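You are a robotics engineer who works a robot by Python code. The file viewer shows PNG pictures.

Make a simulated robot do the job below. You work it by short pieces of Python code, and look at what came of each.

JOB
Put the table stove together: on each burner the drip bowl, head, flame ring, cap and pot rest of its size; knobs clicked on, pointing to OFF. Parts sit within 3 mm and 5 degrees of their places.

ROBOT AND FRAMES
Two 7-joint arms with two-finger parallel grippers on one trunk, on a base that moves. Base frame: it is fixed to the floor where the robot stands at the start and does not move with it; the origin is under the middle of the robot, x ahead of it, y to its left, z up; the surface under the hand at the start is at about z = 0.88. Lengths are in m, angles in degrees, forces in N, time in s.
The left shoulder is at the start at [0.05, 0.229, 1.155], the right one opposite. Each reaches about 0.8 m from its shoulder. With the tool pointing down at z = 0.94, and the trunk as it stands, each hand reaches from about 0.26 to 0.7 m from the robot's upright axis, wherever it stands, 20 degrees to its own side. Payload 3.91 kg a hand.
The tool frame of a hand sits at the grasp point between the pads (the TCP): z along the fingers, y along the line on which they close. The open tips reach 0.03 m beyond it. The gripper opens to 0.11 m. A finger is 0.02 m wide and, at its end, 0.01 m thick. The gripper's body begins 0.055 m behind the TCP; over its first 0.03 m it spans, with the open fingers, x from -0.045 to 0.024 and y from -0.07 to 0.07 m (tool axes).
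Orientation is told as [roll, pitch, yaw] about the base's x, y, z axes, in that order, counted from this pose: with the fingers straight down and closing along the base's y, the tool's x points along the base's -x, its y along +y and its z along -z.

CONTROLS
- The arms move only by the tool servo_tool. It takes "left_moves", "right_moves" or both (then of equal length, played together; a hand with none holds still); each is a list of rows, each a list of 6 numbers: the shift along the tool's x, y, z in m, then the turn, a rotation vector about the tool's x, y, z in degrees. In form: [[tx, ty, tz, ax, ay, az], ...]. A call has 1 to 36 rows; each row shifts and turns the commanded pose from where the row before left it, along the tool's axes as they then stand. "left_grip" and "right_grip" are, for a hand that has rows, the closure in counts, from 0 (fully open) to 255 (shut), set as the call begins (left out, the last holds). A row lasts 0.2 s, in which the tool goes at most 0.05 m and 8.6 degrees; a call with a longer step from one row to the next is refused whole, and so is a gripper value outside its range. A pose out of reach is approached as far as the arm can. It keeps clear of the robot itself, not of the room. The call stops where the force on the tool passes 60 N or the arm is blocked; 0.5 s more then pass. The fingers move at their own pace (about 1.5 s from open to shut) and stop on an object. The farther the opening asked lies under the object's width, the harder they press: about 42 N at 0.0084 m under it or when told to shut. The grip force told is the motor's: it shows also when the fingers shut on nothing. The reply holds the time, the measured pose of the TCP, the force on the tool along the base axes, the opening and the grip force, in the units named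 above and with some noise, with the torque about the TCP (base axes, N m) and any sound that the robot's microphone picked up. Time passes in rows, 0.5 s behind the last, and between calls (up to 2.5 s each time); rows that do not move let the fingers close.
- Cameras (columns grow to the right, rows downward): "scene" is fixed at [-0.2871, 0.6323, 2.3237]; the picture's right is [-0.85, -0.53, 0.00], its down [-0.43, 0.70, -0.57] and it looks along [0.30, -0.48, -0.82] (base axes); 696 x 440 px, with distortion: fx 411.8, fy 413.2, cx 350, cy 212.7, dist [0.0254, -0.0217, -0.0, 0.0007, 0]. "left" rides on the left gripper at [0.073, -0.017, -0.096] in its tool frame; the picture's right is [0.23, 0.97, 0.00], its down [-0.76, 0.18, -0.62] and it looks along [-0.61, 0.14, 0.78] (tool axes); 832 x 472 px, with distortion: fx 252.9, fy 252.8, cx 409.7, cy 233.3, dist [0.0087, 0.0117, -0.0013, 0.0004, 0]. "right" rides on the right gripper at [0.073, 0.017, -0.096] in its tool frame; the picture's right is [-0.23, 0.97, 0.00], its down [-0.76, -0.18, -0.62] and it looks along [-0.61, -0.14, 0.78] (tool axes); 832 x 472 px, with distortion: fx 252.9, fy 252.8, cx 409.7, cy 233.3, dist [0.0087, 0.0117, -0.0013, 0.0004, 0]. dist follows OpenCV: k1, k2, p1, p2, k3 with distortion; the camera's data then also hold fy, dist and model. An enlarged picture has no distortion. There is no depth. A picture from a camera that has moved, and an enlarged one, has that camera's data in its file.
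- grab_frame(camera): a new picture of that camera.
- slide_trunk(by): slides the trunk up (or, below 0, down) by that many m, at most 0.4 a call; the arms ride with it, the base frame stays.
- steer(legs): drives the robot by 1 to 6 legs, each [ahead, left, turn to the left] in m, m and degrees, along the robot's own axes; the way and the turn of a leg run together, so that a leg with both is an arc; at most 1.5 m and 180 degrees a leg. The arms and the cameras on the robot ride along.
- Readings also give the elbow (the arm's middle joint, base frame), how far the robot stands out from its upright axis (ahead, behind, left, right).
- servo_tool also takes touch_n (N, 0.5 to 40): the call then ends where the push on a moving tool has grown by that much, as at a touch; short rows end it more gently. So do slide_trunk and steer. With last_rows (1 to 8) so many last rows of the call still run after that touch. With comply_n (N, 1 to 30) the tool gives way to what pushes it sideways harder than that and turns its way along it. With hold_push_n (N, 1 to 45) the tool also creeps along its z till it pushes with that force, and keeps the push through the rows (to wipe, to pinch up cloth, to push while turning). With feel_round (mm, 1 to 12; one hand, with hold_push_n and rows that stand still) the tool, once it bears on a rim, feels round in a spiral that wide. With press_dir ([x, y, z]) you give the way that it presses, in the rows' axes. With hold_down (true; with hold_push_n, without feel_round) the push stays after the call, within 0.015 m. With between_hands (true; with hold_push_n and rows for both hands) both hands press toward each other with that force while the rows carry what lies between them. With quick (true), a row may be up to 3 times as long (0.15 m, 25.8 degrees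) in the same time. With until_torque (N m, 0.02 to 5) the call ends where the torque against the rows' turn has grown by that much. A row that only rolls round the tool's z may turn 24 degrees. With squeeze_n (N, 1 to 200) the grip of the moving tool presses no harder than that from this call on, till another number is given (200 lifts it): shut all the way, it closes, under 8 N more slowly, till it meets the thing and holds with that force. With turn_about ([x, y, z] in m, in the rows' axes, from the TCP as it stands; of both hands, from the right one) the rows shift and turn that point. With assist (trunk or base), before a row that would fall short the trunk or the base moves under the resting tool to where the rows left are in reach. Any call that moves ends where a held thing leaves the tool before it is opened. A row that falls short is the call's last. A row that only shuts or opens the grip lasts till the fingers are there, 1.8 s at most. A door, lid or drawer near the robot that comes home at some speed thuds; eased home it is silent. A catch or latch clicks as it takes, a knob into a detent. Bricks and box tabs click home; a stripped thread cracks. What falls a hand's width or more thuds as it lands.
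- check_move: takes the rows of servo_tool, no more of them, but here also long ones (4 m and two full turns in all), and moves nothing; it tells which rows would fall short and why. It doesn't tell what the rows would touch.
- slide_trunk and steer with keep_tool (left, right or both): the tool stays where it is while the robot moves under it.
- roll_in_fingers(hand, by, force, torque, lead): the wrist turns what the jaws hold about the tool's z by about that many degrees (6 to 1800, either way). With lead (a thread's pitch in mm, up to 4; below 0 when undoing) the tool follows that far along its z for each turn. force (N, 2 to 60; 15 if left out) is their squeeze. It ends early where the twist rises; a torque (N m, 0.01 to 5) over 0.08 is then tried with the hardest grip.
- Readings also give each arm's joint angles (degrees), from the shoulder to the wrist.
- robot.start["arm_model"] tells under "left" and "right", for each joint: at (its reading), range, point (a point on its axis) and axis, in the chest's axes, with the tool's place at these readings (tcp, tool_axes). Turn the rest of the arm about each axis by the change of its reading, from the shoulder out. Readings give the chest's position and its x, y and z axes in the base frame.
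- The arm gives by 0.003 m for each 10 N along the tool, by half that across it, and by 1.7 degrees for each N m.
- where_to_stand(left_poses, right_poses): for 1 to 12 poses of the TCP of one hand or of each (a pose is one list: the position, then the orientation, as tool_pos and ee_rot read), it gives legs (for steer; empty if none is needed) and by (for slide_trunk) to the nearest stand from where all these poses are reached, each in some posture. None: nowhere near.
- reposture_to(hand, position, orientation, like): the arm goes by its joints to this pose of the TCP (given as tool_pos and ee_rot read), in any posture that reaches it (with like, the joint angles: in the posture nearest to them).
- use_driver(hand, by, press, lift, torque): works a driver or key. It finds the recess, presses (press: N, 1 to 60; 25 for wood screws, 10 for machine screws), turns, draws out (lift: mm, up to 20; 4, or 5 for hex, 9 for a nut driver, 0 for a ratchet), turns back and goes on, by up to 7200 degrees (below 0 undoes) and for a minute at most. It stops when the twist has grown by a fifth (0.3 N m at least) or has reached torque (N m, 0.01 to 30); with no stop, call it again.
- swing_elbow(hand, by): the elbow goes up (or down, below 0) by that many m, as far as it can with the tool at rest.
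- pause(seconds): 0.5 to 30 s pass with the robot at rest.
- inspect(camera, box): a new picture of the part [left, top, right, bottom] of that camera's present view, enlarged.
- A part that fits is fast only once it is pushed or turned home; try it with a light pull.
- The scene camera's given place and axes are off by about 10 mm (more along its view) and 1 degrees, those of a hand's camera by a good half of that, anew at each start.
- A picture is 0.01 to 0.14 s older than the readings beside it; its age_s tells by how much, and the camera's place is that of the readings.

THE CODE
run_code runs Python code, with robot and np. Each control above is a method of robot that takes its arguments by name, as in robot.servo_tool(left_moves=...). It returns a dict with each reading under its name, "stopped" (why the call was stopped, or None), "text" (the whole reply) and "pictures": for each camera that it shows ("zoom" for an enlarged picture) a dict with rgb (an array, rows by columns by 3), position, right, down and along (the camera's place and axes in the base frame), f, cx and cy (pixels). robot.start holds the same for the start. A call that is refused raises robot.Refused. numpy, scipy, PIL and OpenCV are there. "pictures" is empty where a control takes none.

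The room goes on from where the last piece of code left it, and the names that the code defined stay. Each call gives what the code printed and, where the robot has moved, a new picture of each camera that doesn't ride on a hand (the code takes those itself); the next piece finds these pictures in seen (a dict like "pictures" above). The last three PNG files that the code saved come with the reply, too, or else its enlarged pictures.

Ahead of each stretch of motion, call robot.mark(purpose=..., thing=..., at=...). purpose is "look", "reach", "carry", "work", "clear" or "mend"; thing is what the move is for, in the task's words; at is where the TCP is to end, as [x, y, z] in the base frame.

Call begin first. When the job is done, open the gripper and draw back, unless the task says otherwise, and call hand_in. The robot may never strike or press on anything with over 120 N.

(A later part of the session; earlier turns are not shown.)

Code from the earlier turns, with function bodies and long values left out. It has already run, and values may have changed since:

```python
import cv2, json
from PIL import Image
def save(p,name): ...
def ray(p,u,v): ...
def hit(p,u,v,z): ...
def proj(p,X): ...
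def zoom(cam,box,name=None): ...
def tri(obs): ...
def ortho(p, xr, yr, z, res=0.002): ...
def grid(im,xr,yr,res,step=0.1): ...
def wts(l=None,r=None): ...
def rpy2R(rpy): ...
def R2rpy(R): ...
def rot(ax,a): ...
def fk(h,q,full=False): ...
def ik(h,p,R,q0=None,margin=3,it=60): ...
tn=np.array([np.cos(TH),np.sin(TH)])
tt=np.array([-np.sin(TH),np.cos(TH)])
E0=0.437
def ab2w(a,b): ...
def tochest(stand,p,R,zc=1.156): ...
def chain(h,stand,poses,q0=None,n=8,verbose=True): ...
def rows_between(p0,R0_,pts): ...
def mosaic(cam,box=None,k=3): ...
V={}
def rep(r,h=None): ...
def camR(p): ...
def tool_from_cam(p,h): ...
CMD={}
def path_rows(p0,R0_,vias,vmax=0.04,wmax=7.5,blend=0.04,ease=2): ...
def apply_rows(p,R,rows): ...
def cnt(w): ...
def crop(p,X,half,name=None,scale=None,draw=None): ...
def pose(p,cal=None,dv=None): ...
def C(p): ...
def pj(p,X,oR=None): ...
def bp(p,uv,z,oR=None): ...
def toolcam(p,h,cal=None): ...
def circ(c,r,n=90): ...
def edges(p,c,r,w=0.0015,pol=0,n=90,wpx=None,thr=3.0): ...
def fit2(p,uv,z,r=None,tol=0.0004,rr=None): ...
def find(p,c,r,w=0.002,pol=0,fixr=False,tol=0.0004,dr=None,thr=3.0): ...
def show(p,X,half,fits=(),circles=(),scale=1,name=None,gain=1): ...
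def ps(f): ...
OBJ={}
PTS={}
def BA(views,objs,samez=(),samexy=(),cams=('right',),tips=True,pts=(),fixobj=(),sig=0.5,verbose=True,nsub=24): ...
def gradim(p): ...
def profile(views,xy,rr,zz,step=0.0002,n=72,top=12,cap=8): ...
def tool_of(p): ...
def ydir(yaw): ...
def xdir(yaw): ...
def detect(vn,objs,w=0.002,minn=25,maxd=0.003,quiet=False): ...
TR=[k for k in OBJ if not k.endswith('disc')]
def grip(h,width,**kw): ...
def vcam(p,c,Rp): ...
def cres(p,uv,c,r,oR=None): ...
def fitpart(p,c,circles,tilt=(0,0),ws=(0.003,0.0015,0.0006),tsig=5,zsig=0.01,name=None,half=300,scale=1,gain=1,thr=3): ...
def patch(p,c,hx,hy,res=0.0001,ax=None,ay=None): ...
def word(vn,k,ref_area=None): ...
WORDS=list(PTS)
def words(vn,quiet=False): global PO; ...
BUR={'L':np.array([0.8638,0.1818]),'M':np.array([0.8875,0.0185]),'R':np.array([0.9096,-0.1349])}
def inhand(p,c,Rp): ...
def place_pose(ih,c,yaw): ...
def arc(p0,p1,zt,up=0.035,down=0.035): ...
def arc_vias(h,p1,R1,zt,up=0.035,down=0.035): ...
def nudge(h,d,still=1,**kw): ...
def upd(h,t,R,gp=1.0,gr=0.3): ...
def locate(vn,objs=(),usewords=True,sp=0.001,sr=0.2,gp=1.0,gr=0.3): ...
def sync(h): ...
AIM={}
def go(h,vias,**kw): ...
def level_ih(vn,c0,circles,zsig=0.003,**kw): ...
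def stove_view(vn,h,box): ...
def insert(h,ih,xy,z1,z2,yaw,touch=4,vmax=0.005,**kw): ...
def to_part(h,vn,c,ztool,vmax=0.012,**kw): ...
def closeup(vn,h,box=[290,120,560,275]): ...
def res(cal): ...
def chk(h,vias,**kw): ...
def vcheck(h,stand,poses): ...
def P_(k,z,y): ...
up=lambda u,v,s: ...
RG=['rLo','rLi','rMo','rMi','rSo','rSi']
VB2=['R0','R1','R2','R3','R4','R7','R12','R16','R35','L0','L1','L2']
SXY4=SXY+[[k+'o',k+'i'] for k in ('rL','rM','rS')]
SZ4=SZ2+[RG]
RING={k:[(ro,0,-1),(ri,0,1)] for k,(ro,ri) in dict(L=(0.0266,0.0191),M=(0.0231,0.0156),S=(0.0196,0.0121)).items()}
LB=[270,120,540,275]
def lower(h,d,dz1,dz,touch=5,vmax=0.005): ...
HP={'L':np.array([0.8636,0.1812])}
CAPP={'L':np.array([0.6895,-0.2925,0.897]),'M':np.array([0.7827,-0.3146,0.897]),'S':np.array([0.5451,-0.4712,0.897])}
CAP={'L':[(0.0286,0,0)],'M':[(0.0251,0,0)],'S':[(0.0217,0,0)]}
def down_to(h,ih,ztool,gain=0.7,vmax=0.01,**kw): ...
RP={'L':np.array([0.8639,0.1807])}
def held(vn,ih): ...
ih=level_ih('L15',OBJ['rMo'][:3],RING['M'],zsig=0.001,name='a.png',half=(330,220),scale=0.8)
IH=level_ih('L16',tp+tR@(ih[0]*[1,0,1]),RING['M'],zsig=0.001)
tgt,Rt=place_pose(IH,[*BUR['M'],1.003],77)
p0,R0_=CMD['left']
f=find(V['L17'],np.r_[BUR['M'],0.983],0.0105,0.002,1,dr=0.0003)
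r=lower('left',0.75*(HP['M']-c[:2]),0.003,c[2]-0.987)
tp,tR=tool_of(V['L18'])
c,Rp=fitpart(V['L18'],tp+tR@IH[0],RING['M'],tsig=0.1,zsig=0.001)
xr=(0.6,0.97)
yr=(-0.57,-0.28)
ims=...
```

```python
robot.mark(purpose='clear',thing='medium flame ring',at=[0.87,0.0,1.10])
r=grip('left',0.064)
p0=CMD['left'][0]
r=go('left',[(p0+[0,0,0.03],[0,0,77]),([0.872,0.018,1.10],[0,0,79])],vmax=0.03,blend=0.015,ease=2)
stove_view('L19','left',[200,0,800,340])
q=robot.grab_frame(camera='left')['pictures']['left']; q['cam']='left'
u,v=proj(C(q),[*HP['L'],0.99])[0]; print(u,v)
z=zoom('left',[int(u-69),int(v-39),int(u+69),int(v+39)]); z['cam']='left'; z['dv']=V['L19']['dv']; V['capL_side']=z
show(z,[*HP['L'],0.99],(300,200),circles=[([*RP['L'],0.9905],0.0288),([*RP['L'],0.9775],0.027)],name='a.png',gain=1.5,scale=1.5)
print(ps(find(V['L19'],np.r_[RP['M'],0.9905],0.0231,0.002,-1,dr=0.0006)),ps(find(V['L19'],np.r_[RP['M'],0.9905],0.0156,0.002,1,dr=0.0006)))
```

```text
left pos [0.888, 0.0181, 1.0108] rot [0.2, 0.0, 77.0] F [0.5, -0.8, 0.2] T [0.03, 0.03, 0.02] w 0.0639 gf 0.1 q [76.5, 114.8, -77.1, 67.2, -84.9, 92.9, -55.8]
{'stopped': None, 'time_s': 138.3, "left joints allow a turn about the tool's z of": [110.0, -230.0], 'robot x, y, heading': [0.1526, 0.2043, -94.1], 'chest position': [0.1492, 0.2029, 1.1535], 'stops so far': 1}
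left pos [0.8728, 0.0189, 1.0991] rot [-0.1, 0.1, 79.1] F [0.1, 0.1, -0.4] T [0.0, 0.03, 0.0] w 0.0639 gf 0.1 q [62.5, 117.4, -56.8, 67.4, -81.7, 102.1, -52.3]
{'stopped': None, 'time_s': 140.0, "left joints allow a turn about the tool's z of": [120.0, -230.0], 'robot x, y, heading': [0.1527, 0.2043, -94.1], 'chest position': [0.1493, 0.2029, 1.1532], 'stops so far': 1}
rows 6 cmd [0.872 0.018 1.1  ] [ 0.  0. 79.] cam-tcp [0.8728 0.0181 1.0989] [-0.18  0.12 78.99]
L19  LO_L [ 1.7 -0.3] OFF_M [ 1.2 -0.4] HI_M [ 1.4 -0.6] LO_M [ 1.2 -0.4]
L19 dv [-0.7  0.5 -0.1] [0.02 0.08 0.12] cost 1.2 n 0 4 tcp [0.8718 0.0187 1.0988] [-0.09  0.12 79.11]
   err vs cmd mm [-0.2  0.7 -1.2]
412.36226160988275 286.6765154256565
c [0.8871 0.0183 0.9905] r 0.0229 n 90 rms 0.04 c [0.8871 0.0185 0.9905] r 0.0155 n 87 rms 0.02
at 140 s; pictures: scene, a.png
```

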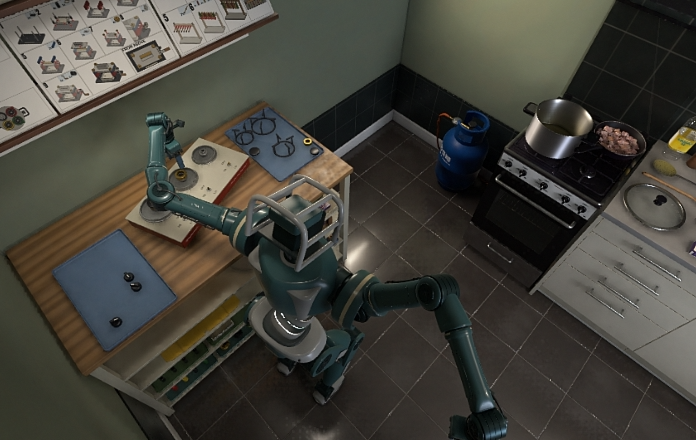

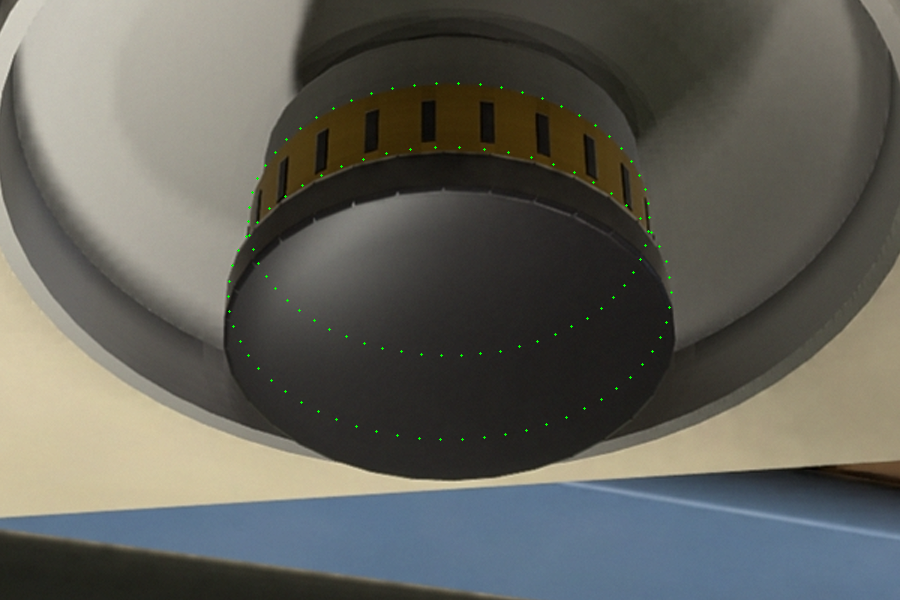

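```python
RP['M']=np.array([0.8871,0.0184])
g=CAPP['M'].copy(); g[2]=0.9185
robot.mark(purpose='reach',thing='medium burner cap',at=g.tolist())
r=robot.steer(legs=[[0.2234,-0.004,-3.1]]); rep(r,'left')
q=np.array(r['chest position'][:2]); print('a,b',q@tn-E0,q@tt)
AIM.pop('left',None); sync('left'); print(CMD['left'][0],R2rpy(CMD['left'][1]))
V['L20']=mosaic('left',[100,0,832,330],3); words('L20'); locate('L20',gp=0.6)
save(dict(rgb=cv2.resize(V['L20']['rgb'],None,fx=0.5,fy=0.5,interpolation=cv2.INTER_AREA)),'a.png')
```

```text
left pos [0.8354, -0.2413, 1.0991] rot [-0.1, 0.1, 76.0] F [-0.1, 0.3, 0.7] T [0.03, -0.03, -0.02] w 0.0639 gf 0.1 q [62.6, 117.4, -57.0, 67.5, -81.7, 102.1, -52.3]
{'stopped': None, 'time_s': 142.0, 'robot x, y, heading': [0.1235, -0.0185, -97.0], 'chest position': [0.1235, -0.0175, 1.1534], 'stops so far': 1}
a,b -0.3126231054003067 0.009428048034284367
[ 0.8361 -0.2415  1.099 ] [-0.2475  0.1282 75.9189]
L20  OFF_M [ 2.  -2.2] HI_M [ 2.2 -2.3] OFF_R [ 1.6 -1.4]
L20 dv [-0.7  0.5  0.3] [0.1  0.12 0.1 ] cost 0.9 n 0 3 tcp [ 0.8357 -0.2411  1.0993] [-0.11  0.06 76.02]
   err vs cmd mm [-0.3  0.4  0.3]
at 142 s; pictures: scene, a.png
```

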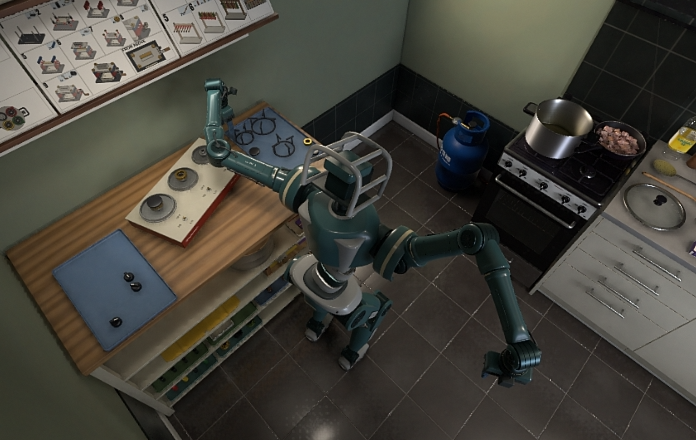

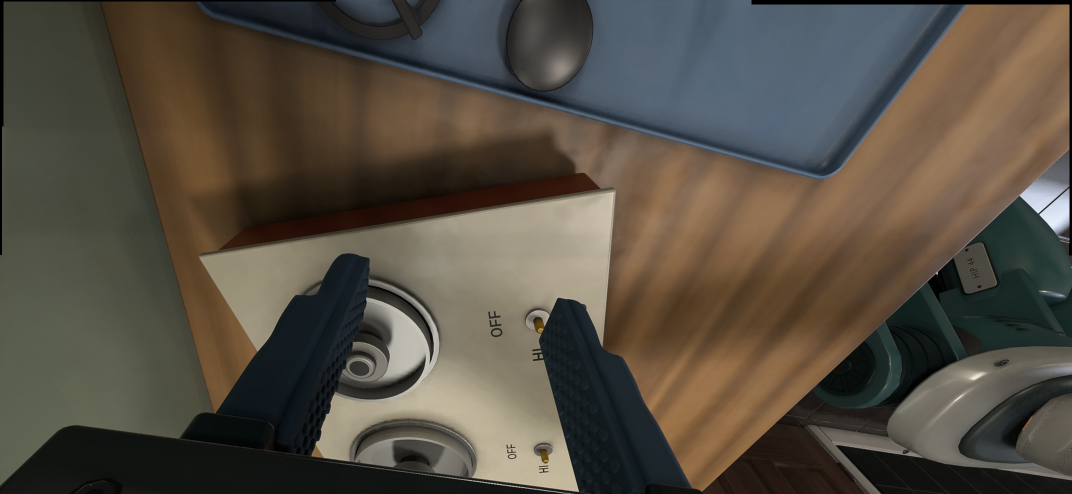

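```python
BA(VB2+['L5','L6','L10','L11','L17','L18','L19','L20'],TR+RG,samez=SZ4,samexy=SXY4,pts=WORDS,cams=('right','left'),verbose=False)
print(PTS['OFF_L'],PTS['OFF_M'],PTS['OFF_R'])
for v in ['L0','L1','L2','L5','L6','L10','L11','L17','L18','L19','L20']: print(v,(V[v]['dv'][:3]*1000).round(1),np.degrees(V[v]['dv'][3:]).round(2))
print(ps(find(V['L19'],np.r_[RP['M'],0.991],0.0156,0.002,1,dr=0.0006)))
robot.mark(purpose='reach',thing='medium burner cap',at=g.tolist())
r=go('left',[(g+[0.005,0.005,0.09],[0,0,77]),(g+[0,0,0.06],[0,0,77]),(g+[0,0,0.02],[0,0,77])],vmax=0.035,blend=0.02,ease=3)
tp,tR=closeup('L21','left',[270,100,540,255]); c,Rp=fitpart(V['L21'],CAPP['M'],CAP['M'],tsig=0.02,zsig=0.001,name='a.png',half=(400,220),gain=1.8,thr=2,scale=0.8); ih=inhand(V['L21'],c,Rp); print(ih)
```

```text
right dt mm [ 6.11 -4.07  2.24] dr [-0.464  0.557  0.03 ] tip [0.028  0.0006 0.0099] sd [0.15 1.18 1.47] [0.05 0.05 0.05] [1.88 0.13 0.09]
left dt mm [-0.19 -1.28  7.37] dr [0.352 0.061 0.076] tip [0.0282 0.0008 0.0097] sd [0.2  1.18 1.49] [0.07 0.07 0.05] [1.89 0.21 0.09]
cost 96.4 worst [('rMi', 'R35', np.float64(1.2)), ('rMo', 'R35', np.float64(0.9)), ('rMi', 'L2', np.float64(0.5)), ('HI_M', 'L17', np.float64(0.5)), ('rLi', 'L1', np.float64(0.5))]
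[0.7667 0.168  0.9512] [0.7902 0.0047 0.9512] [ 0.8123 -0.1489  0.9512]
L0 [-0.5 -0.  -0.1] [-0.    0.03 -0.01]
L1 [-0.3 -0.2  0.2] [-0.01  0.04 -0.05]
L2 [ 0.5  0.1 -0.7] [ 0.02 -0.01 -0.02]
L5 [-0.9  0.6  0.7] [0.05 0.07 0.  ]
L6 [-0.9 -0.6  0. ] [-0.03  0.05  0.02]
L10 [ 0.2 -0.4  0.2] [-0.02  0.01  0.01]
L11 [-0.3  0.2  0.2] [ 0.01  0.03 -0.  ]
L17 [-0.7  0.1  0.4] [-0.01  0.04  0.01]
L18 [ 0.6  0.2 -1.1] [-0.   -0.08 -0.02]
L19 [-0.2 -0.  -0.2] [-0.01  0.01  0.06]
L20 [-0.5  0.1  0.2] [0.03 0.04 0.04]
c [0.8878 0.0179 0.991 ] r 0.0155 n 87 rms 0.02
left pos [0.7826, -0.3142, 0.9362] rot [-0.2, 0.0, 77.1] F [0.2, -0.6, 0.4] T [0.03, 0.0, 0.01] w 0.0639 gf 0.1 q [65.8, 110.6, -82.7, 81.5, -79.3, 75.9, -35.7]
{'stopped': None, 'time_s': 144.2, "left joints allow a turn about the tool's z of": [130.0, -210.0], 'robot x, y, heading': [0.1229, -0.017, -97.2], 'chest position': [0.1232, -0.0178, 1.1568], 'stops so far': 1}
rows 9 cmd [ 0.7827 -0.3146  0.9385] [ 0.  0. 77.] cam-tcp [ 0.7811 -0.3147  0.9369] [-0.21  0.02 76.97]
part c [ 0.7826 -0.3163  0.8984] tilt [ 0. -0.] inl [(73, 89, 0.03)]
(array([ 0.0012, -0.0017,  0.0386]), array([ 0.0004, -0.0036, -1.    ]))
at 144 s; pictures: scene, a.png
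```

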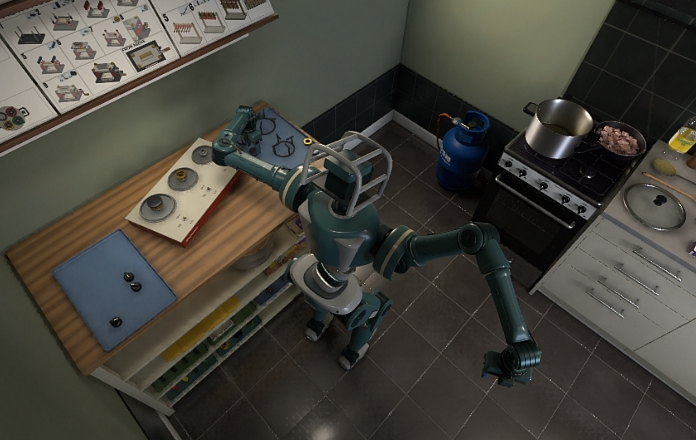

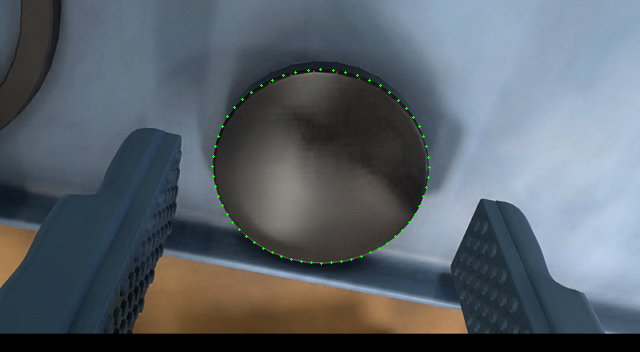

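```python
for D in (BUR,HP,RP):
    for k in D: D[k]=D[k]+[0.0006,-0.0003]
f=find(V['L19'],np.r_[RP['M'],0.9905],0.0156,0.002,1,dr=0.0006); RP['M']=f['c'][:2]; print(RP)
upd('left',tp,tR,gp=0.5)
r=down_to('left',(ih[0]+[0,0,0.0005],None),0.021)
tp,tR=closeup('L22','left',LB); ih=level_ih('L22',c,CAP['M'],zsig=0.001,thr=2); print(ih)
assert abs(ih[0][1])<0.002 and abs(ih[0][0])<0.003 and 0.019<ih[0][2]<0.0235
r=grip('left',0.028)
assert r['left_gripper_force']>20 and r['left_width']>0.046
tp,tR=closeup('L23','left',LB); IH=level_ih('L23',tp+tR@(ih[0]*[1,0,1]),CAP['M'],zsig=0.001,thr=2); print(IH)
upd('left',tp,tR,gp=0.5)
tgt,Rt=place_pose(IH,[*RP['M'],1.008],77)
robot.mark(purpose='carry',thing='medium burner cap',at=(tgt-[0,0,0.010]).tolist())
p0,R0_=CMD['left']
vias=[(p0+[0,0,0.07],R0_),(p0+[0.02,0.05,0.125],R0_),(tgt+[-0.02,-0.06,0.02],Rt),(tgt+[0,0,0.015],Rt),(tgt,Rt)]
print(chk('left',vias+[(tgt+[0,0,0.04],Rt),([0.64,-0.39,1.03],[0,0,0])],vmax=0.05,wmax=8.5))
r=go('left',vias,vmax=0.04,blend=0.02,ease=3)
stove_view('L24','left',[200,0,800,300])
tp,tR=tool_of(V['L24']); c,Rp=fitpart(V['L24'],tp+tR@IH[0],CAP['M'],tsig=0.1,zsig=0.001,thr=2); print('offset mm',((c[:2]-RP['M'])*1000).round(1),inhand(V['L24'],c,Rp))
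show(V['L24'],c-[0,0,0.012],(300,220),circles=[([*RP['M'],0.9905],0.0231)],name='a.png',gain=1.3,scale=1);
```

```text
{'L': array([0.8645, 0.1804]), 'M': array([0.8878, 0.0181])}
left pos [0.7824, -0.3159, 0.9207] rot [-0.1, 0.0, 77.0] F [0.0, -0.7, -0.1] T [-0.03, -0.01, 0.0] w 0.0639 gf 0.0 q [65.2, 109.4, -85.1, 80.6, -78.7, 73.2, -36.0]
{'stopped': None, 'time_s': 145.3, "left joints allow a turn about the tool's z of": [130.0, -210.0], 'robot x, y, heading': [0.1229, -0.017, -97.2], 'chest position': [0.1232, -0.0178, 1.1568], 'stops so far': 1}
rows 3 cmd [ 0.7829 -0.3157  0.9196] [-0.06  0.01 76.99] cam-tcp [ 0.7809 -0.3148  0.9202] [-0.2  -0.   76.92]
part c [ 0.7817 -0.3138  0.8979] tilt [-0.  0.] inl [(58, 89, 0.06)]
(array([-0.0012, -0.0004,  0.0224]), array([-0.0001, -0.0034, -1.    ]))
left pos [0.7825, -0.3158, 0.9207] rot [-0.2, 0.0, 77.0] F [0.0, 0.4, -0.5] T [0.0, -0.02, -0.02] w 0.0494 gf 41.9 q [65.2, 109.5, -85.1, 80.6, -78.7, 73.1, -36.0]
{'stopped': None, 'time_s': 146.0, "left joints allow a turn about the tool's z of": [130.0, -210.0], 'robot x, y, heading': [0.1229, -0.017, -97.2], 'chest position': [0.1232, -0.0178, 1.1568], 'stops so far': 1}
part c [ 0.7815 -0.3136  0.8977] tilt [-0. -0.] inl [(57, 86, 0.01)]
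(array([-0.0011, -0.0001,  0.0226]), array([-0.0002, -0.0039, -1.    ]))
every row is in reach
left pos [0.887, 0.0177, 1.0308] rot [-0.2, 0.0, 77.0] F [-0.6, -0.2, -0.4] T [0.0, -0.01, 0.0] w 0.0494 gf 42.3 q [76.1, 137.5, -84.9, 56.1, -79.2, 91.9, -86.6]
{'stopped': None, 'time_s': 149.4, "left joints allow a turn about the tool's z of": [80.0, -260.0], 'robot x, y, heading': [0.1229, -0.017, -97.2], 'chest position': [0.1236, -0.018, 1.1528], 'stops so far': 1}
rows 15 cmd [0.8874 0.0171 1.0306] [-0.22 -0.01 77.  ] cam-tcp [0.886  0.0169 1.0295] [-0.13 -0.06 76.94]
L24  OFF_M [-0.6  0.1] HI_M [-0.5 -0.1] LO_M [-0.5  0. ]
L24 dv [ 0.6 -0.2  0.3] [ 0.   -0.01 -0.04] cost 0.4 n 0 3 tcp [0.8867 0.0167 1.0298] [-0.15 -0.07 76.9 ]
   err vs cmd mm [-0.7 -0.3 -0.8]
part c [0.887  0.0174 1.0078] tilt [-1.1 -0. ] inl [(54, 79, -0.02)]
offset mm [-0.8 -0.7] (array([-0.0007, -0.0001,  0.022 ]), array([-0.0198,  0.0018, -0.9998]))
at 149 s; pictures: scene, a.png
```

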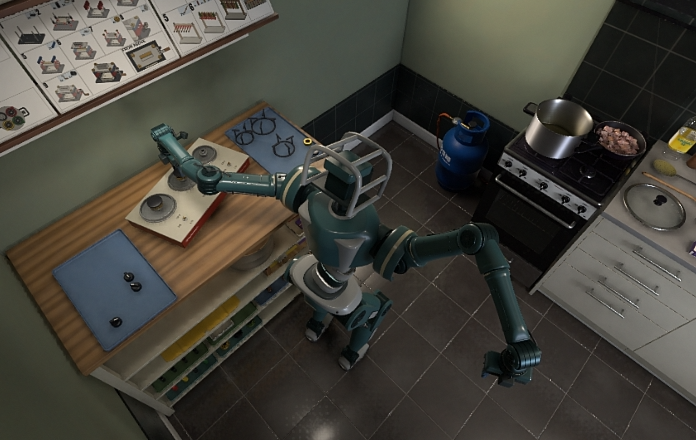

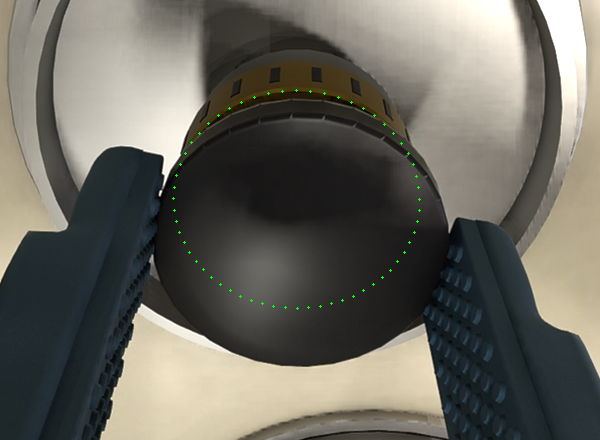

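```python
r=lower('left',[0.0005,0.0003],0.002,c[2]-0.9945,touch=5,vmax=0.004)
stove_view('L25','left',[200,0,800,300]); c=held('L25',IH); print(c,'offset',((c[:2]-RP['M'])*1000).round(1))
c2,Rp=fitpart(V['L25'],c,CAP['M'],tsig=0.1,zsig=0.001,thr=2)
show(V['L25'],c-[0,0,0.01],(300,220),name='a.png',gain=1.5,scale=0.8);
```

```text
left pos [0.8897, 0.0164, 1.0204] rot [-0.2, 0.0, 77.0] F [1.3, 0.3, 0.0] T [-0.06, -0.01, 0.01] w 0.0494 gf 42.0 q [77.1, 136.9, -86.3, 55.4, -79.4, 90.9, -87.0]
{'stopped': "stopped in row 5 (left hand): the force on the tool changed by as much as was asked; the commanded pose now lies on the row's line, as far along as the tool got", 'time_s': 151.2, "left joints allow a turn about the tool's z of": [80.0, -300.0], 'robot x, y, heading': [0.1229, -0.017, -97.2], 'chest position': [0.1234, -0.0179, 1.1528], 'stops so far': 1, 'stopped in row 5 (left hand)': "the force on the tool changed by as much as was asked; the commanded pose now lies on the row's line, as far along as the tool got"}
rows 5 cmd [0.8893 0.0172 1.02  ] [-0.22 -0.04 76.99] cam-tcp [0.8889 0.018  1.0196] [-0.28 -0.07 77.04]
L25  OFF_M [0.  0.5] HI_M [0.3 0.1] LO_M [0.5 0.4]
L25 dv [ 0.5 -0.7  0.7] [-0.03  0.07 -0.05] cost 1.3 n 0 3 tcp [0.8894 0.0172 1.0203] [-0.22 -0.03 76.99]
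   err vs cmd mm [0.1 0.  0.3]
[0.8898 0.0182 0.9976] offset [2.  0.2]
part c [0.8897 0.0184 0.9975] tilt [-0.05  0.01] inl [(47, 78, -0.0)]
at 151 s; pictures: scene, a.png
```

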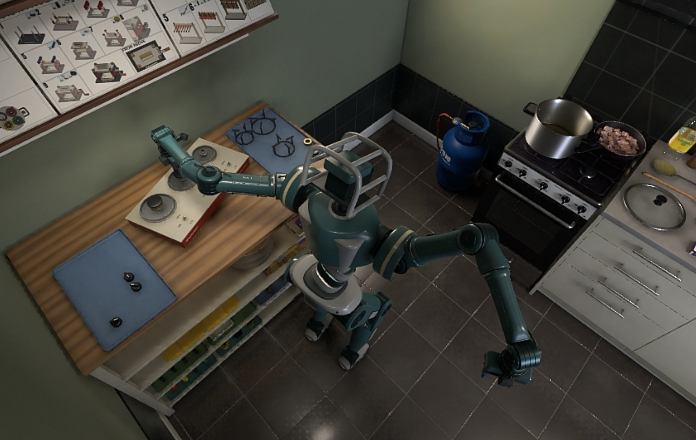

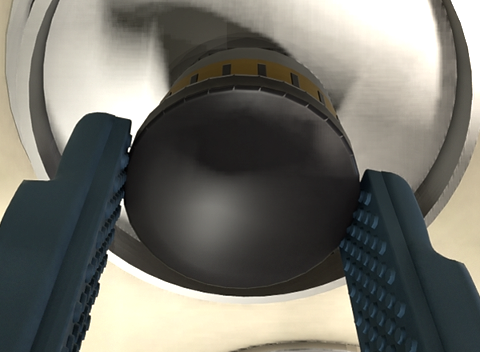

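```python
d=BUR['M']-c2[:2]; print(d)
r=nudge('left',[0.8*d[0],0.8*d[1],0.0],still=0)
stove_view('L26','left',[200,0,800,300]); c=held('L26',IH); print(c,'offset from burner',((c[:2]-BUR['M'])*1000).round(1))
c2,Rp=fitpart(V['L26'],c,CAP['M'],tsig=0.1,zsig=0.001,thr=2)
show(V['L26'],c-[0,0,0.01],(300,220),name='a.png',gain=1.5,scale=0.8);
```

```text
[-0.0024  0.    ]
left pos [0.886, 0.0179, 1.0203] rot [-0.2, 0.0, 77.1] F [-0.4, 0.0, -0.2] T [-0.01, -0.01, 0.02] w 0.0494 gf 41.4 q [77.2, 137.4, -86.4, 56.3, -79.4, 90.8, -86.5]
{'stopped': None, 'time_s': 151.9, "left joints allow a turn about the tool's z of": [80.0, -300.0], 'robot x, y, heading': [0.1229, -0.017, -97.2], 'chest position': [0.1234, -0.018, 1.1528], 'stops so far': 1}
L26  OFF_M [-0.   0.8] HI_M [0.1 0.5] LO_M [0.2 0.8]
L26 dv [ 0.4 -0.7  0.4] [-0.04  0.02  0.  ] cost 0.8 n 0 3 tcp [0.8877 0.0173 1.0201] [-0.16 -0.07 76.99]
   err vs cmd mm [ 0.2  0.1 -0.2]
[0.8881 0.0184 0.9974] offset from burner [ 0.8 -0.1]
part c [0.888  0.0185 0.9973] tilt [-0.04  0.01] inl [(46, 78, -0.0)]
at 152 s; pictures: scene, a.png
```

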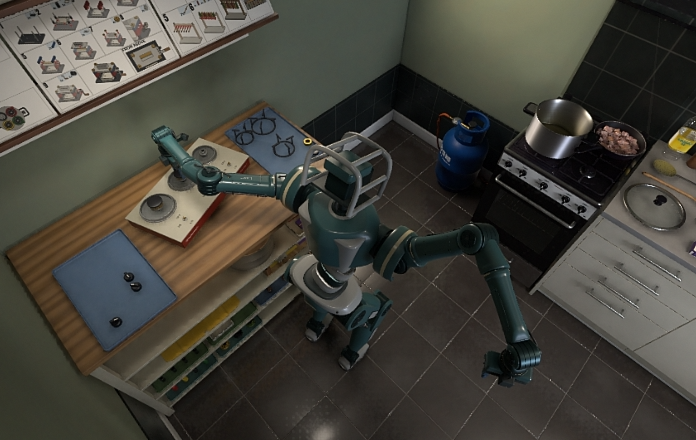

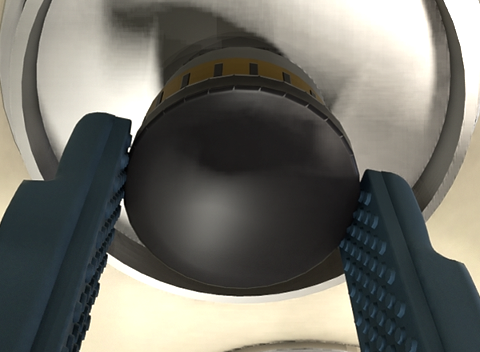

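```python
robot.mark(purpose='clear',thing='medium burner cap',at=(CMD['left'][0]+[0,0,0.03]).tolist())
r=grip('left',0.058)
g=OBJ['rSo'][:3].copy(); g[2]=0.9195
robot.mark(purpose='reach',thing='small flame ring',at=g.tolist())
p0=CMD['left'][0]
r=go('left',[(p0+[0,0,0.025],[0,0,77]),(p0+[-0.025,-0.05,0.03],[0,0,77]),(g+[0.03,0.05,0.115],[0,0,75]),(g+[0,0,0.075],[0,0,75]),(g+[0,0,0.028],[0,0,75])],vmax=0.04,blend=0.02,ease=3)
V['L27']=mosaic('left',[130,20,680,310],3); tp,tR=tool_of(V['L27']); c,Rp=fitpart(V['L27'],OBJ['rSo'][:3],RING['S'],tsig=0.02,zsig=0.001,name='a.png',half=(600,380),gain=1.4,scale=0.7); ih=inhand(V['L27'],c,Rp); print(ih)
```

```text
left pos [0.8859, 0.0178, 1.0203] rot [-0.2, 0.0, 77.1] F [-0.3, -0.4, -0.2] T [0.0, 0.02, -0.03] w 0.0571 gf 0.0 q [77.1, 137.4, -86.4, 56.4, -79.4, 90.8, -86.5]
{'stopped': None, 'time_s': 152.4, "left joints allow a turn about the tool's z of": [80.0, -300.0], 'robot x, y, heading': [0.1229, -0.017, -97.2], 'chest position': [0.1234, -0.018, 1.1528], 'stops so far': 1}
left pos [0.6075, -0.5066, 0.9468] rot [-0.1, 0.1, 75.2] F [0.3, -0.2, -0.3] T [0.02, 0.01, 0.01] w 0.0571 gf 0.1 q [53.5, 77.3, -48.4, 82.0, -98.4, 94.6, -6.1]
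{'stopped': None, 'time_s': 156.9, "left joints allow a turn about the tool's z of": [160.0, -180.0], 'robot x, y, heading': [0.1229, -0.017, -97.2], 'chest position': [0.1231, -0.0173, 1.1532], 'stops so far': 1}
rows 20 cmd [ 0.6077 -0.5044  0.9475] [ 0.  0. 75.] cam-tcp [ 0.6063 -0.507   0.9482] [-0.14 -0.02 75.07]
part c [ 0.6069 -0.5042  0.8992] tilt [-0.  0.] inl [(66, 87, -0.03), (61, 76, 0.15)]
(array([-0.0029,  0.0002,  0.049 ]), array([-0.0004, -0.0024, -1.    ]))
at 157 s; pictures: scene, a.png
```

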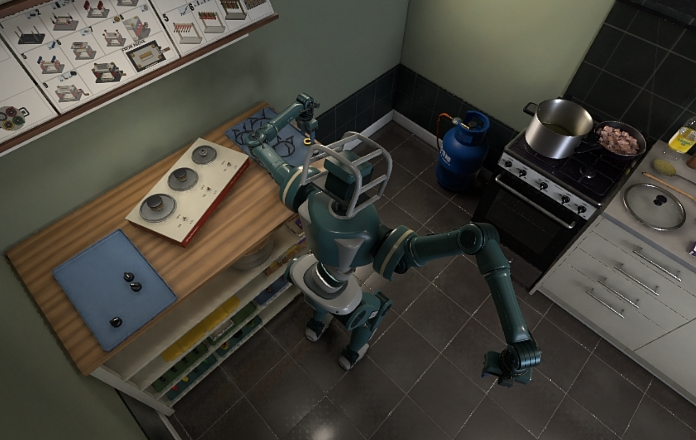

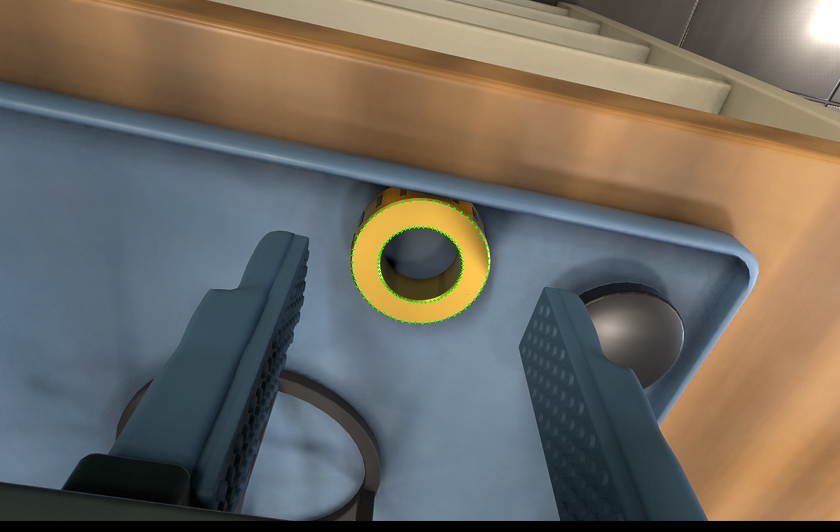

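```python
upd('left',tp,tR,gp=0.5)
r=down_to('left',ih,0.0198,width=0.052)
tp,tR=closeup('L28','left',LB); ih=level_ih('L28',c,RING['S'],zsig=0.001); print(ih)
assert abs(ih[0][1])<0.0025 and abs(ih[0][0])<0.003 and 0.017<ih[0][2]<0.0235
r=grip('left',0.018)
assert r['left_gripper_force']>20 and r['left_width']>0.035
tp,tR=closeup('L29','left',LB); IH=level_ih('L29',tp+tR@(ih[0]*[1,0,1]),RING['S'],zsig=0.001); print(IH)
upd('left',tp,tR,gp=0.5)
tgt,Rt=place_pose(IH,[*BUR['R'],1.003],77)
robot.mark(purpose='carry',thing='small flame ring',at=(tgt-[0,0,0.013]).tolist())
p0,R0_=CMD['left']
r=go('left',[(p0+[0,0,0.07],R0_),(p0+[0.04,0.05,0.115],Rt),(tgt+[-0.045,-0.055,0.022],Rt),(tgt+[0,0,0.016],Rt),(tgt,Rt)],vmax=0.04,blend=0.02,ease=3)
stove_view('L30','left',[200,0,800,300])
tp,tR=tool_of(V['L30']); c,Rp=fitpart(V['L30'],tp+tR@IH[0],RING['S'],tsig=0.1,zsig=0.001); print('offset mm',((c[:2]-BUR['R'])*1000).round(1),inhand(V['L30'],c,Rp))
print('rim',ps(find(V['L30'],np.r_[BUR['R'],0.9664],0.047,0.002,0,dr=0.0006)))
f=find(V['L30'],np.r_[BUR['R'],0.9826],0.007,0.002,1,dr=0.0003); print('head',ps(f))
show(V['L30'],c-[0,0,0.01],(350,260),fits=[f],circles=[([*BUR['R'],0.9758],0.0187)],name='a.png',gain=1.2,scale=0.9);
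```

```text
left pos [0.607, -0.5024, 0.9182] rot [-0.1, 0.1, 75.2] F [-0.3, -0.6, 0.0] T [0.01, 0.02, 0.0] w 0.0524 gf 0.1 q [49.9, 77.7, -49.7, 82.1, -98.0, 89.8, -6.1]
{'stopped': None, 'time_s': 158.1, "left joints allow a turn about the tool's z of": [160.0, -180.0], 'robot x, y, heading': [0.1229, -0.017, -97.2], 'chest position': [0.1232, -0.0172, 1.1532], 'stops so far': 1}
rows 4 cmd [ 0.6074 -0.5037  0.9187] [-0.04 -0.01 75.02] cam-tcp [ 0.6082 -0.5026  0.9178] [-0.23  0.05 75.12]
part c [ 0.6079 -0.5039  0.8982] tilt [-0. -0.] inl [(59, 78, 0.03), (69, 73, 0.01)]
(array([0.0013, 0.    , 0.0196]), array([ 0.0009, -0.004 , -1.    ]))
left pos [0.6075, -0.5025, 0.9187] rot [-0.1, 0.1, 75.2] F [0.6, 0.7, 0.9] T [0.04, 0.03, 0.06] w 0.039 gf 42.0 q [50.0, 77.8, -49.6, 82.1, -98.0, 89.9, -6.1]
{'stopped': None, 'time_s': 158.6, "left joints allow a turn about the tool's z of": [160.0, -180.0], 'robot x, y, heading': [0.1229, -0.017, -97.2], 'chest position': [0.1231, -0.0172, 1.1532], 'stops so far': 1}
part c [ 0.6085 -0.5043  0.8991] tilt [ 0. -0.] inl [(57, 82, -0.01), (70, 72, 0.03)]
(array([ 0.0011, -0.0001,  0.0202]), array([-0.0013, -0.0038, -1.    ]))
left pos [0.9104, -0.1312, 1.0186] rot [0.0, 0.0, 76.9] F [0.8, 0.2, -1.1] T [0.04, 0.01, 0.01] w 0.039 gf 42.2 q [67.6, 119.8, -80.7, 50.1, -75.0, 89.1, -74.8]
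{'stopped': None, 'time_s': 162.6, "left joints allow a turn about the tool's z of": [90.0, -250.0], 'robot x, y, heading': [0.1229, -0.017, -97.2], 'chest position': [0.1233, -0.0174, 1.1528], 'stops so far': 1}
rows 18 cmd [ 0.9096 -0.1338  1.0232] [-0.22 -0.07 77.  ] cam-tcp [ 0.9107 -0.1323  1.0183] [-0.13 -0.02 76.88]
L30  LO_M [ 2.6 -3.1] OFF_R [ 1.4 -0.7] HI_R [ 2.  -1.2] LO_R [ 2.3 -0.8]
L30 dv [ 0.1 -0.2  1.4] [ 0.06  0.18 -0.08] cost 1.7 n 0 4 tcp [ 0.9106 -0.1324  1.0198] [ 0.05 -0.04 76.8 ]
   err vs cmd mm [ 1.   1.4 -3.5]
part c [ 0.9104 -0.1334  0.9994] tilt [ 0.01 -0.01] inl [(58, 69, 0.07), (90, 90, -0.02)]
offset mm [0.9 1.4] (array([ 0.0011, -0.0001,  0.0203]), array([-0.0006,  0.001 , -1.    ]))
rim c [ 0.911  -0.1345  0.9664] r 0.0471 n 67 rms 0.06
head c [ 0.9096 -0.135   0.9826] r 0.0069 n 47 rms 0.06
at 163 s; pictures: scene, a.png
```

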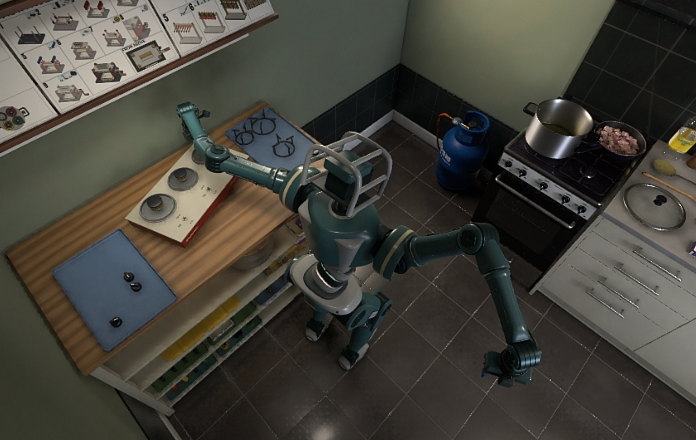

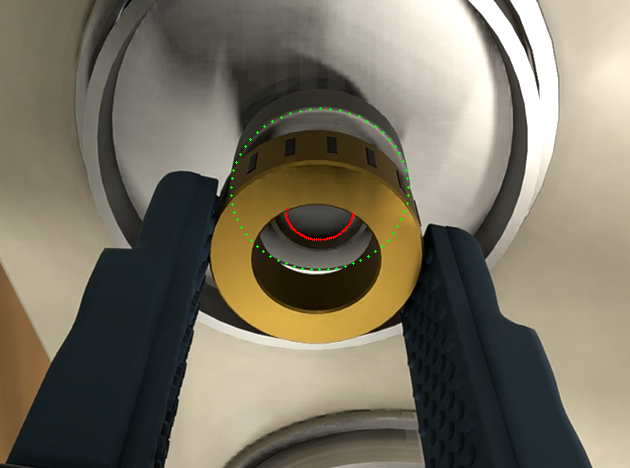

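```python
HP['R']=f['c'][:2].copy()
r=lower('left',0.6*(HP['R']-c[:2]),0.001,c[2]-0.987,vmax=0.004)
stove_view('L31','left',[200,0,800,300])
tp,tR=tool_of(V['L31']); c,Rp=fitpart(V['L31'],tp+tR@IH[0],RING['S'],tsig=0.1,zsig=0.001); print('offset mm',((c[:2]-BUR['R'])*1000).round(1),inhand(V['L31'],c,Rp))
print('head',ps(find(V['L31'],np.r_[BUR['R'],0.9826],0.007,0.002,1,dr=0.0003)))
show(V['L31'],c-[0,0,0.01],(300,220),name='a.png',gain=1.2,scale=0.8);
```

```text
left pos [0.9093, -0.1327, 1.0107] rot [-0.1, 0.0, 77.0] F [1.0, 0.2, 0.8] T [-0.04, -0.02, 0.0] w 0.039 gf 41.8 q [68.5, 119.8, -82.5, 51.0, -74.7, 87.9, -74.3]
{'stopped': "stopped in row 5 (left hand): the force on the tool changed by as much as was asked; the commanded pose now lies on the row's line, as far along as the tool got", 'time_s': 164.4, "left joints allow a turn about the tool's z of": [90.0, -250.0], 'robot x, y, heading': [0.1229, -0.017, -97.2], 'chest position': [0.123, -0.0173, 1.1528], 'stops so far': 1, 'stopped in row 5 (left hand)': "the force on the tool changed by as much as was asked; the commanded pose now lies on the row's line, as far along as the tool got"}
rows 5 cmd [ 0.9099 -0.1328  1.011 ] [-0.14 -0.07 76.93] cam-tcp [ 0.9104 -0.133   1.0112] [-0.15 -0.07 76.92]
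L31  OFF_R [0.5 0.8] HI_R [0.6 0.8] LO_R [0.6 0.6]
L31 dv [-0.5 -0.5 -0.3] [-0.05  0.08  0.01] cost 0.8 n 0 3 tcp [ 0.9098 -0.1336  1.0109] [-0.08 -0.01 76.92]
   err vs cmd mm [-0.1 -0.7 -0.1]
part c [ 0.9096 -0.1346  0.9906] tilt [ 0.02 -0.  ] inl [(72, 76, -0.02), (83, 88, 0.02)]
offset mm [0.1 0.3] (array([ 0.001 , -0.0001,  0.0203]), array([ 0.0003, -0.0015, -1.    ]))
head c [ 0.9098 -0.1349  0.9826] r 0.0070 n 90 rms 0.01
at 164 s; pictures: scene, a.png
```

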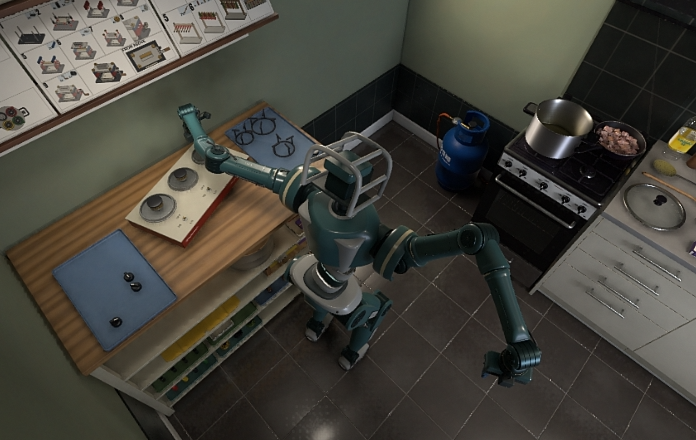

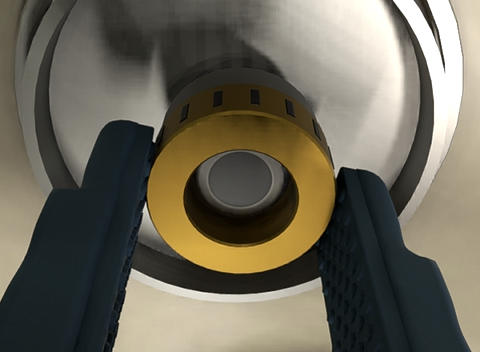

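```python
RP['R']=c[:2].copy()
ims=[]
for v in ('L27','L2','L1'):
    im,X=patch(V[v],np.r_[CAPP['S'][:2],0.8955],0.055,0.055,0.00025,xdir(-12.4),ydir(-12.4)); im=(im*1.5).clip(0,255).astype(np.uint8)
    for k in range(-5,6):
        cv2.line(im,(220+40*k,0),(220+40*k,439),(255,255,0),1); cv2.line(im,(0,220+40*k),(439,220+40*k),(255,255,0),1)
    ims.append(im)
Image.fromarray(np.hstack(ims)).save('a.png')
```

```text
at 164 s; pictures: a.png
```

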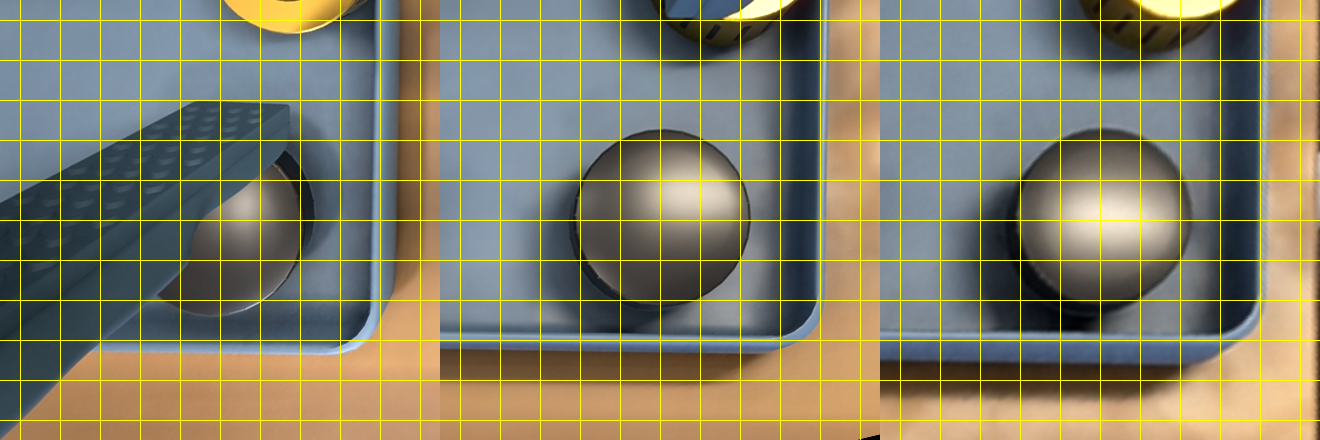

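```python
robot.mark(purpose='clear',thing='small flame ring',at=(CMD['left'][0]+[0,0,0.03]).tolist())
r=grip('left',0.052)
g=CAPP['S']+[0.0004,-0.0004,0]+0.001*ydir(-12.4); g[2]=0.9185
robot.mark(purpose='reach',thing='small burner cap',at=g.tolist())
p0=CMD['left'][0]
r=go('left',[(p0+[0,0,0.028],[0,0,77]),(p0+[-0.04,-0.04,0.035],[0,0,68]),(g+[0.04,0.04,0.11],[0,0,-4]),(g+[0,0,0.07],[0,0,-12.4]),(g+[0,0,0.018],[0,0,-12.4])],vmax=0.04,blend=0.02,ease=3)
V['L32']=mosaic('left',[200,60,700,320],3); tp,tR=tool_of(V['L32']); c,Rp=fitpart(V['L32'],CAPP['S'],CAP['S'],tsig=0.02,zsig=0.001,name='a.png',half=(400,260),gain=1.6,scale=0.8,thr=2); ih=inhand(V['L32'],c,Rp); print(ih)
```

```text
left pos [0.9096, -0.1332, 1.0107] rot [-0.1, 0.0, 77.0] F [1.0, -0.1, -0.7] T [0.01, 0.02, 0.02] w 0.0519 gf 0.1 q [68.4, 119.6, -82.4, 50.8, -74.7, 87.9, -74.3]
{'stopped': None, 'time_s': 165.0, "left joints allow a turn about the tool's z of": [90.0, -250.0], 'robot x, y, heading': [0.1229, -0.017, -97.2], 'chest position': [0.1231, -0.0172, 1.1528], 'stops so far': 1}
left pos [0.5479, -0.4692, 0.9383] rot [0.0, 0.1, -12.2] F [-0.2, 0.7, 0.1] T [0.0, 0.03, -0.04] w 0.0519 gf 0.0 q [53.3, 82.8, -54.4, 99.0, -94.4, 89.8, -80.3]
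{'stopped': None, 'time_s': 169.1, "left joints allow a turn about the tool's z of": [90.0, -250.0], 'robot x, y, heading': [0.1229, -0.017, -97.2], 'chest position': [0.1235, -0.019, 1.1532], 'stops so far': 1}
rows 18 cmd [ 0.5457 -0.4706  0.9365] [  0.    0.  -12.4] cam-tcp [ 0.5475 -0.4702  0.9381] [ -0.11   0.04 -12.33]
part c [ 0.5439 -0.4709  0.8987] tilt [ 0. -0.] inl [(77, 82, -0.01)]
(array([ 0.0033, -0.0013,  0.0394]), array([ 0.0007, -0.0019, -1.    ]))
at 169 s; pictures: scene, a.png
```

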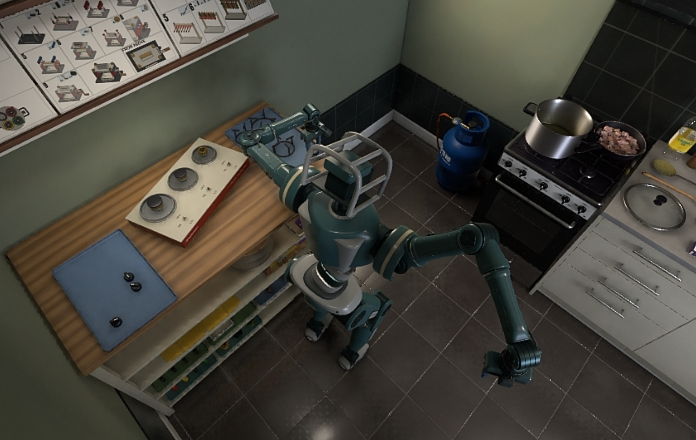

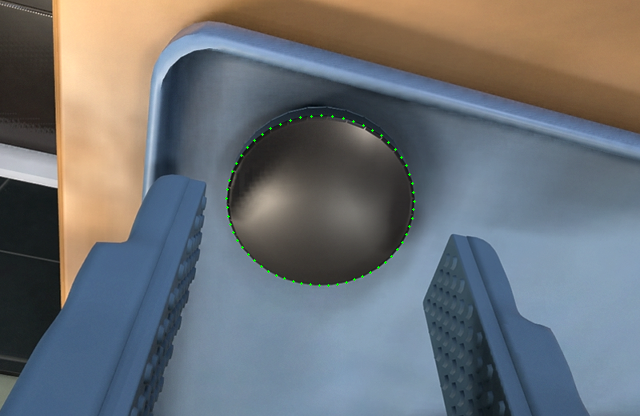

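```python
upd('left',tp,tR,gp=0.5)
r=down_to('left',(np.array([0.0027,-0.0003,0.0406]),None),0.0212,vmax=0.007,touch_n=6)
tp,tR=closeup('L33','left',LB); ih=level_ih('L33',c,CAP['S'],zsig=0.001,thr=2); print(ih)
assert abs(ih[0][1])<0.003 and abs(ih[0][0])<0.003 and 0.019<ih[0][2]<0.0235 and not r['stopped']
r=grip('left',0.022)
assert r['left_gripper_force']>20 and r['left_width']>0.04
tp,tR=closeup('L34','left',LB); IH=level_ih('L34',tp+tR@(ih[0]*[1,0,1]),CAP['S'],zsig=0.001,thr=2,name='a.png',half=(330,220),gain=1.8,scale=0.8); print(IH)
```

```text
left pos [0.545, -0.4715, 0.9169] rot [0.0, 0.1, -12.2] F [-0.4, 0.3, 0.2] T [0.01, 0.02, 0.01] w 0.0519 gf 0.1 q [51.5, 82.0, -55.5, 98.7, -95.6, 87.0, -79.8]
{'stopped': None, 'time_s': 170.3, "left joints allow a turn about the tool's z of": [90.0, -250.0], 'robot x, y, heading': [0.1229, -0.017, -97.2], 'chest position': [0.1235, -0.0191, 1.1532], 'stops so far': 1}
rows 4 cmd [ 0.5447 -0.4702  0.9179] [ -0.03   0.01 -12.38] cam-tcp [ 0.5432 -0.4709  0.9185] [ -0.05  -0.09 -12.42]
part c [ 0.5436 -0.4703  0.8985] tilt [0. 0.] inl [(62, 88, 0.07)]
(array([-0.0002,  0.0006,  0.02  ]), array([-0.0017, -0.0009, -1.    ]))
left pos [0.545, -0.4715, 0.9169] rot [0.0, 0.1, -12.2] F [1.2, 1.0, 0.0] T [0.0, 0.01, -0.02] w 0.042 gf 41.9 q [51.5, 82.0, -55.5, 98.7, -95.6, 87.0, -79.8]
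{'stopped': None, 'time_s': 171.3, "left joints allow a turn about the tool's z of": [90.0, -250.0], 'robot x, y, heading': [0.1229, -0.017, -97.2], 'chest position': [0.1235, -0.0191, 1.1532], 'stops so far': 1}
part c [ 0.5448 -0.4713  0.8971] tilt [-0.  0.] inl [(64, 82, 0.08)]
(array([-0.0016,  0.    ,  0.0213]), array([-0.0017, -0.001 , -1.    ]))
at 171 s; pictures: scene, a.png
```

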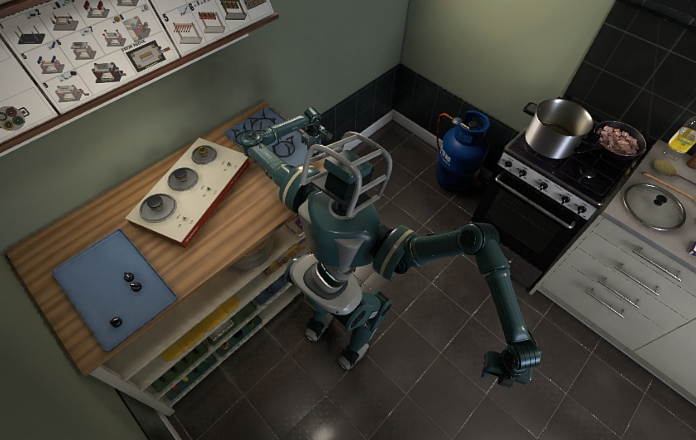

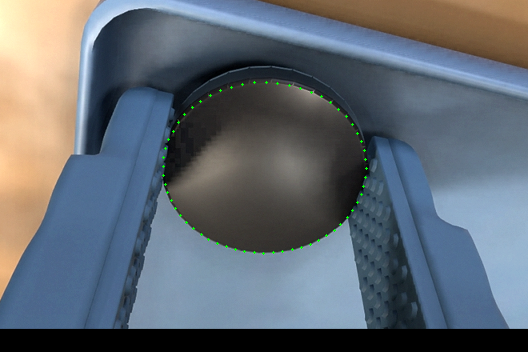

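```python
IH=(np.array([-0.0011,0.0,0.0206]),IH[1])
upd('left',tp,tR,gp=0.5)
tgt,Rt=place_pose(IH,[*RP['R'],1.009],70)
robot.mark(purpose='carry',thing='small burner cap',at=(tgt-[0,0,0.011]).tolist())
p0,R0_=CMD['left']
r=go('left',[(p0+[0,0,0.07],R0_),(p0+[0.05,0.045,0.118],[0,0,-2]),(tgt+[-0.05,-0.05,0.02],[0,0,62]),(tgt+[0,0,0.015],Rt),(tgt,Rt)],vmax=0.04,blend=0.02,ease=3)
stove_view('L35','left',[200,0,800,300])
tp,tR=tool_of(V['L35']); c,Rp=fitpart(V['L35'],tp+tR@IH[0],CAP['S'],tsig=0.05,zsig=0.001,thr=2); print('offset mm',((c[:2]-RP['R'])*1000).round(1),inhand(V['L35'],c,Rp)); print(held('L35',IH))
show(V['L35'],c-[0,0,0.012],(300,220),circles=[([*RP['R'],0.9905],0.0196)],name='a.png',gain=1.3,scale=1);
```

```text
left pos [0.9097, -0.1359, 1.0273] rot [0.1, -0.2, 70.0] F [-0.3, 1.3, -0.7] T [0.01, -0.02, -0.02] w 0.042 gf 42.3 q [64.4, 119.6, -79.0, 49.7, -73.3, 89.5, -81.7]
{'stopped': None, 'time_s': 175.3, "left joints allow a turn about the tool's z of": [90.0, -260.0], 'robot x, y, heading': [0.1229, -0.017, -97.2], 'chest position': [0.1235, -0.0191, 1.1533], 'stops so far': 1}
rows 18 cmd [ 0.9092 -0.1356  1.0296] [-0.06 -0.1  70.  ] cam-tcp [ 0.9099 -0.1371  1.0279] [ 0.1  -0.24 69.9 ]
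L35  OFF_M [ 0.8 -1.4] LO_M [ 1.  -1.6] OFF_R [ 0.6 -0.8] HI_R [ 0.9 -1. ] LO_R [ 1.  -1.1]
L35 dv [-0.3  0.6  0. ] [ 0.05  0.12 -0.06] cost 1.1 n 0 5 tcp [ 0.9095 -0.1365  1.028 ] [ 0.24 -0.25 69.84]
   err vs cmd mm [ 0.3 -0.8 -1.6]
part c [ 0.91   -0.135   1.0069] tilt [-0.    0.01] inl [(58, 71, 0.05)]
offset mm [ 0.4 -0.4] (array([-0.0015, -0.    ,  0.0211]), array([-0.0044,  0.004 , -1.    ]))
[ 0.9098 -0.1353  1.0074]
at 175 s; pictures: scene, a.png
```

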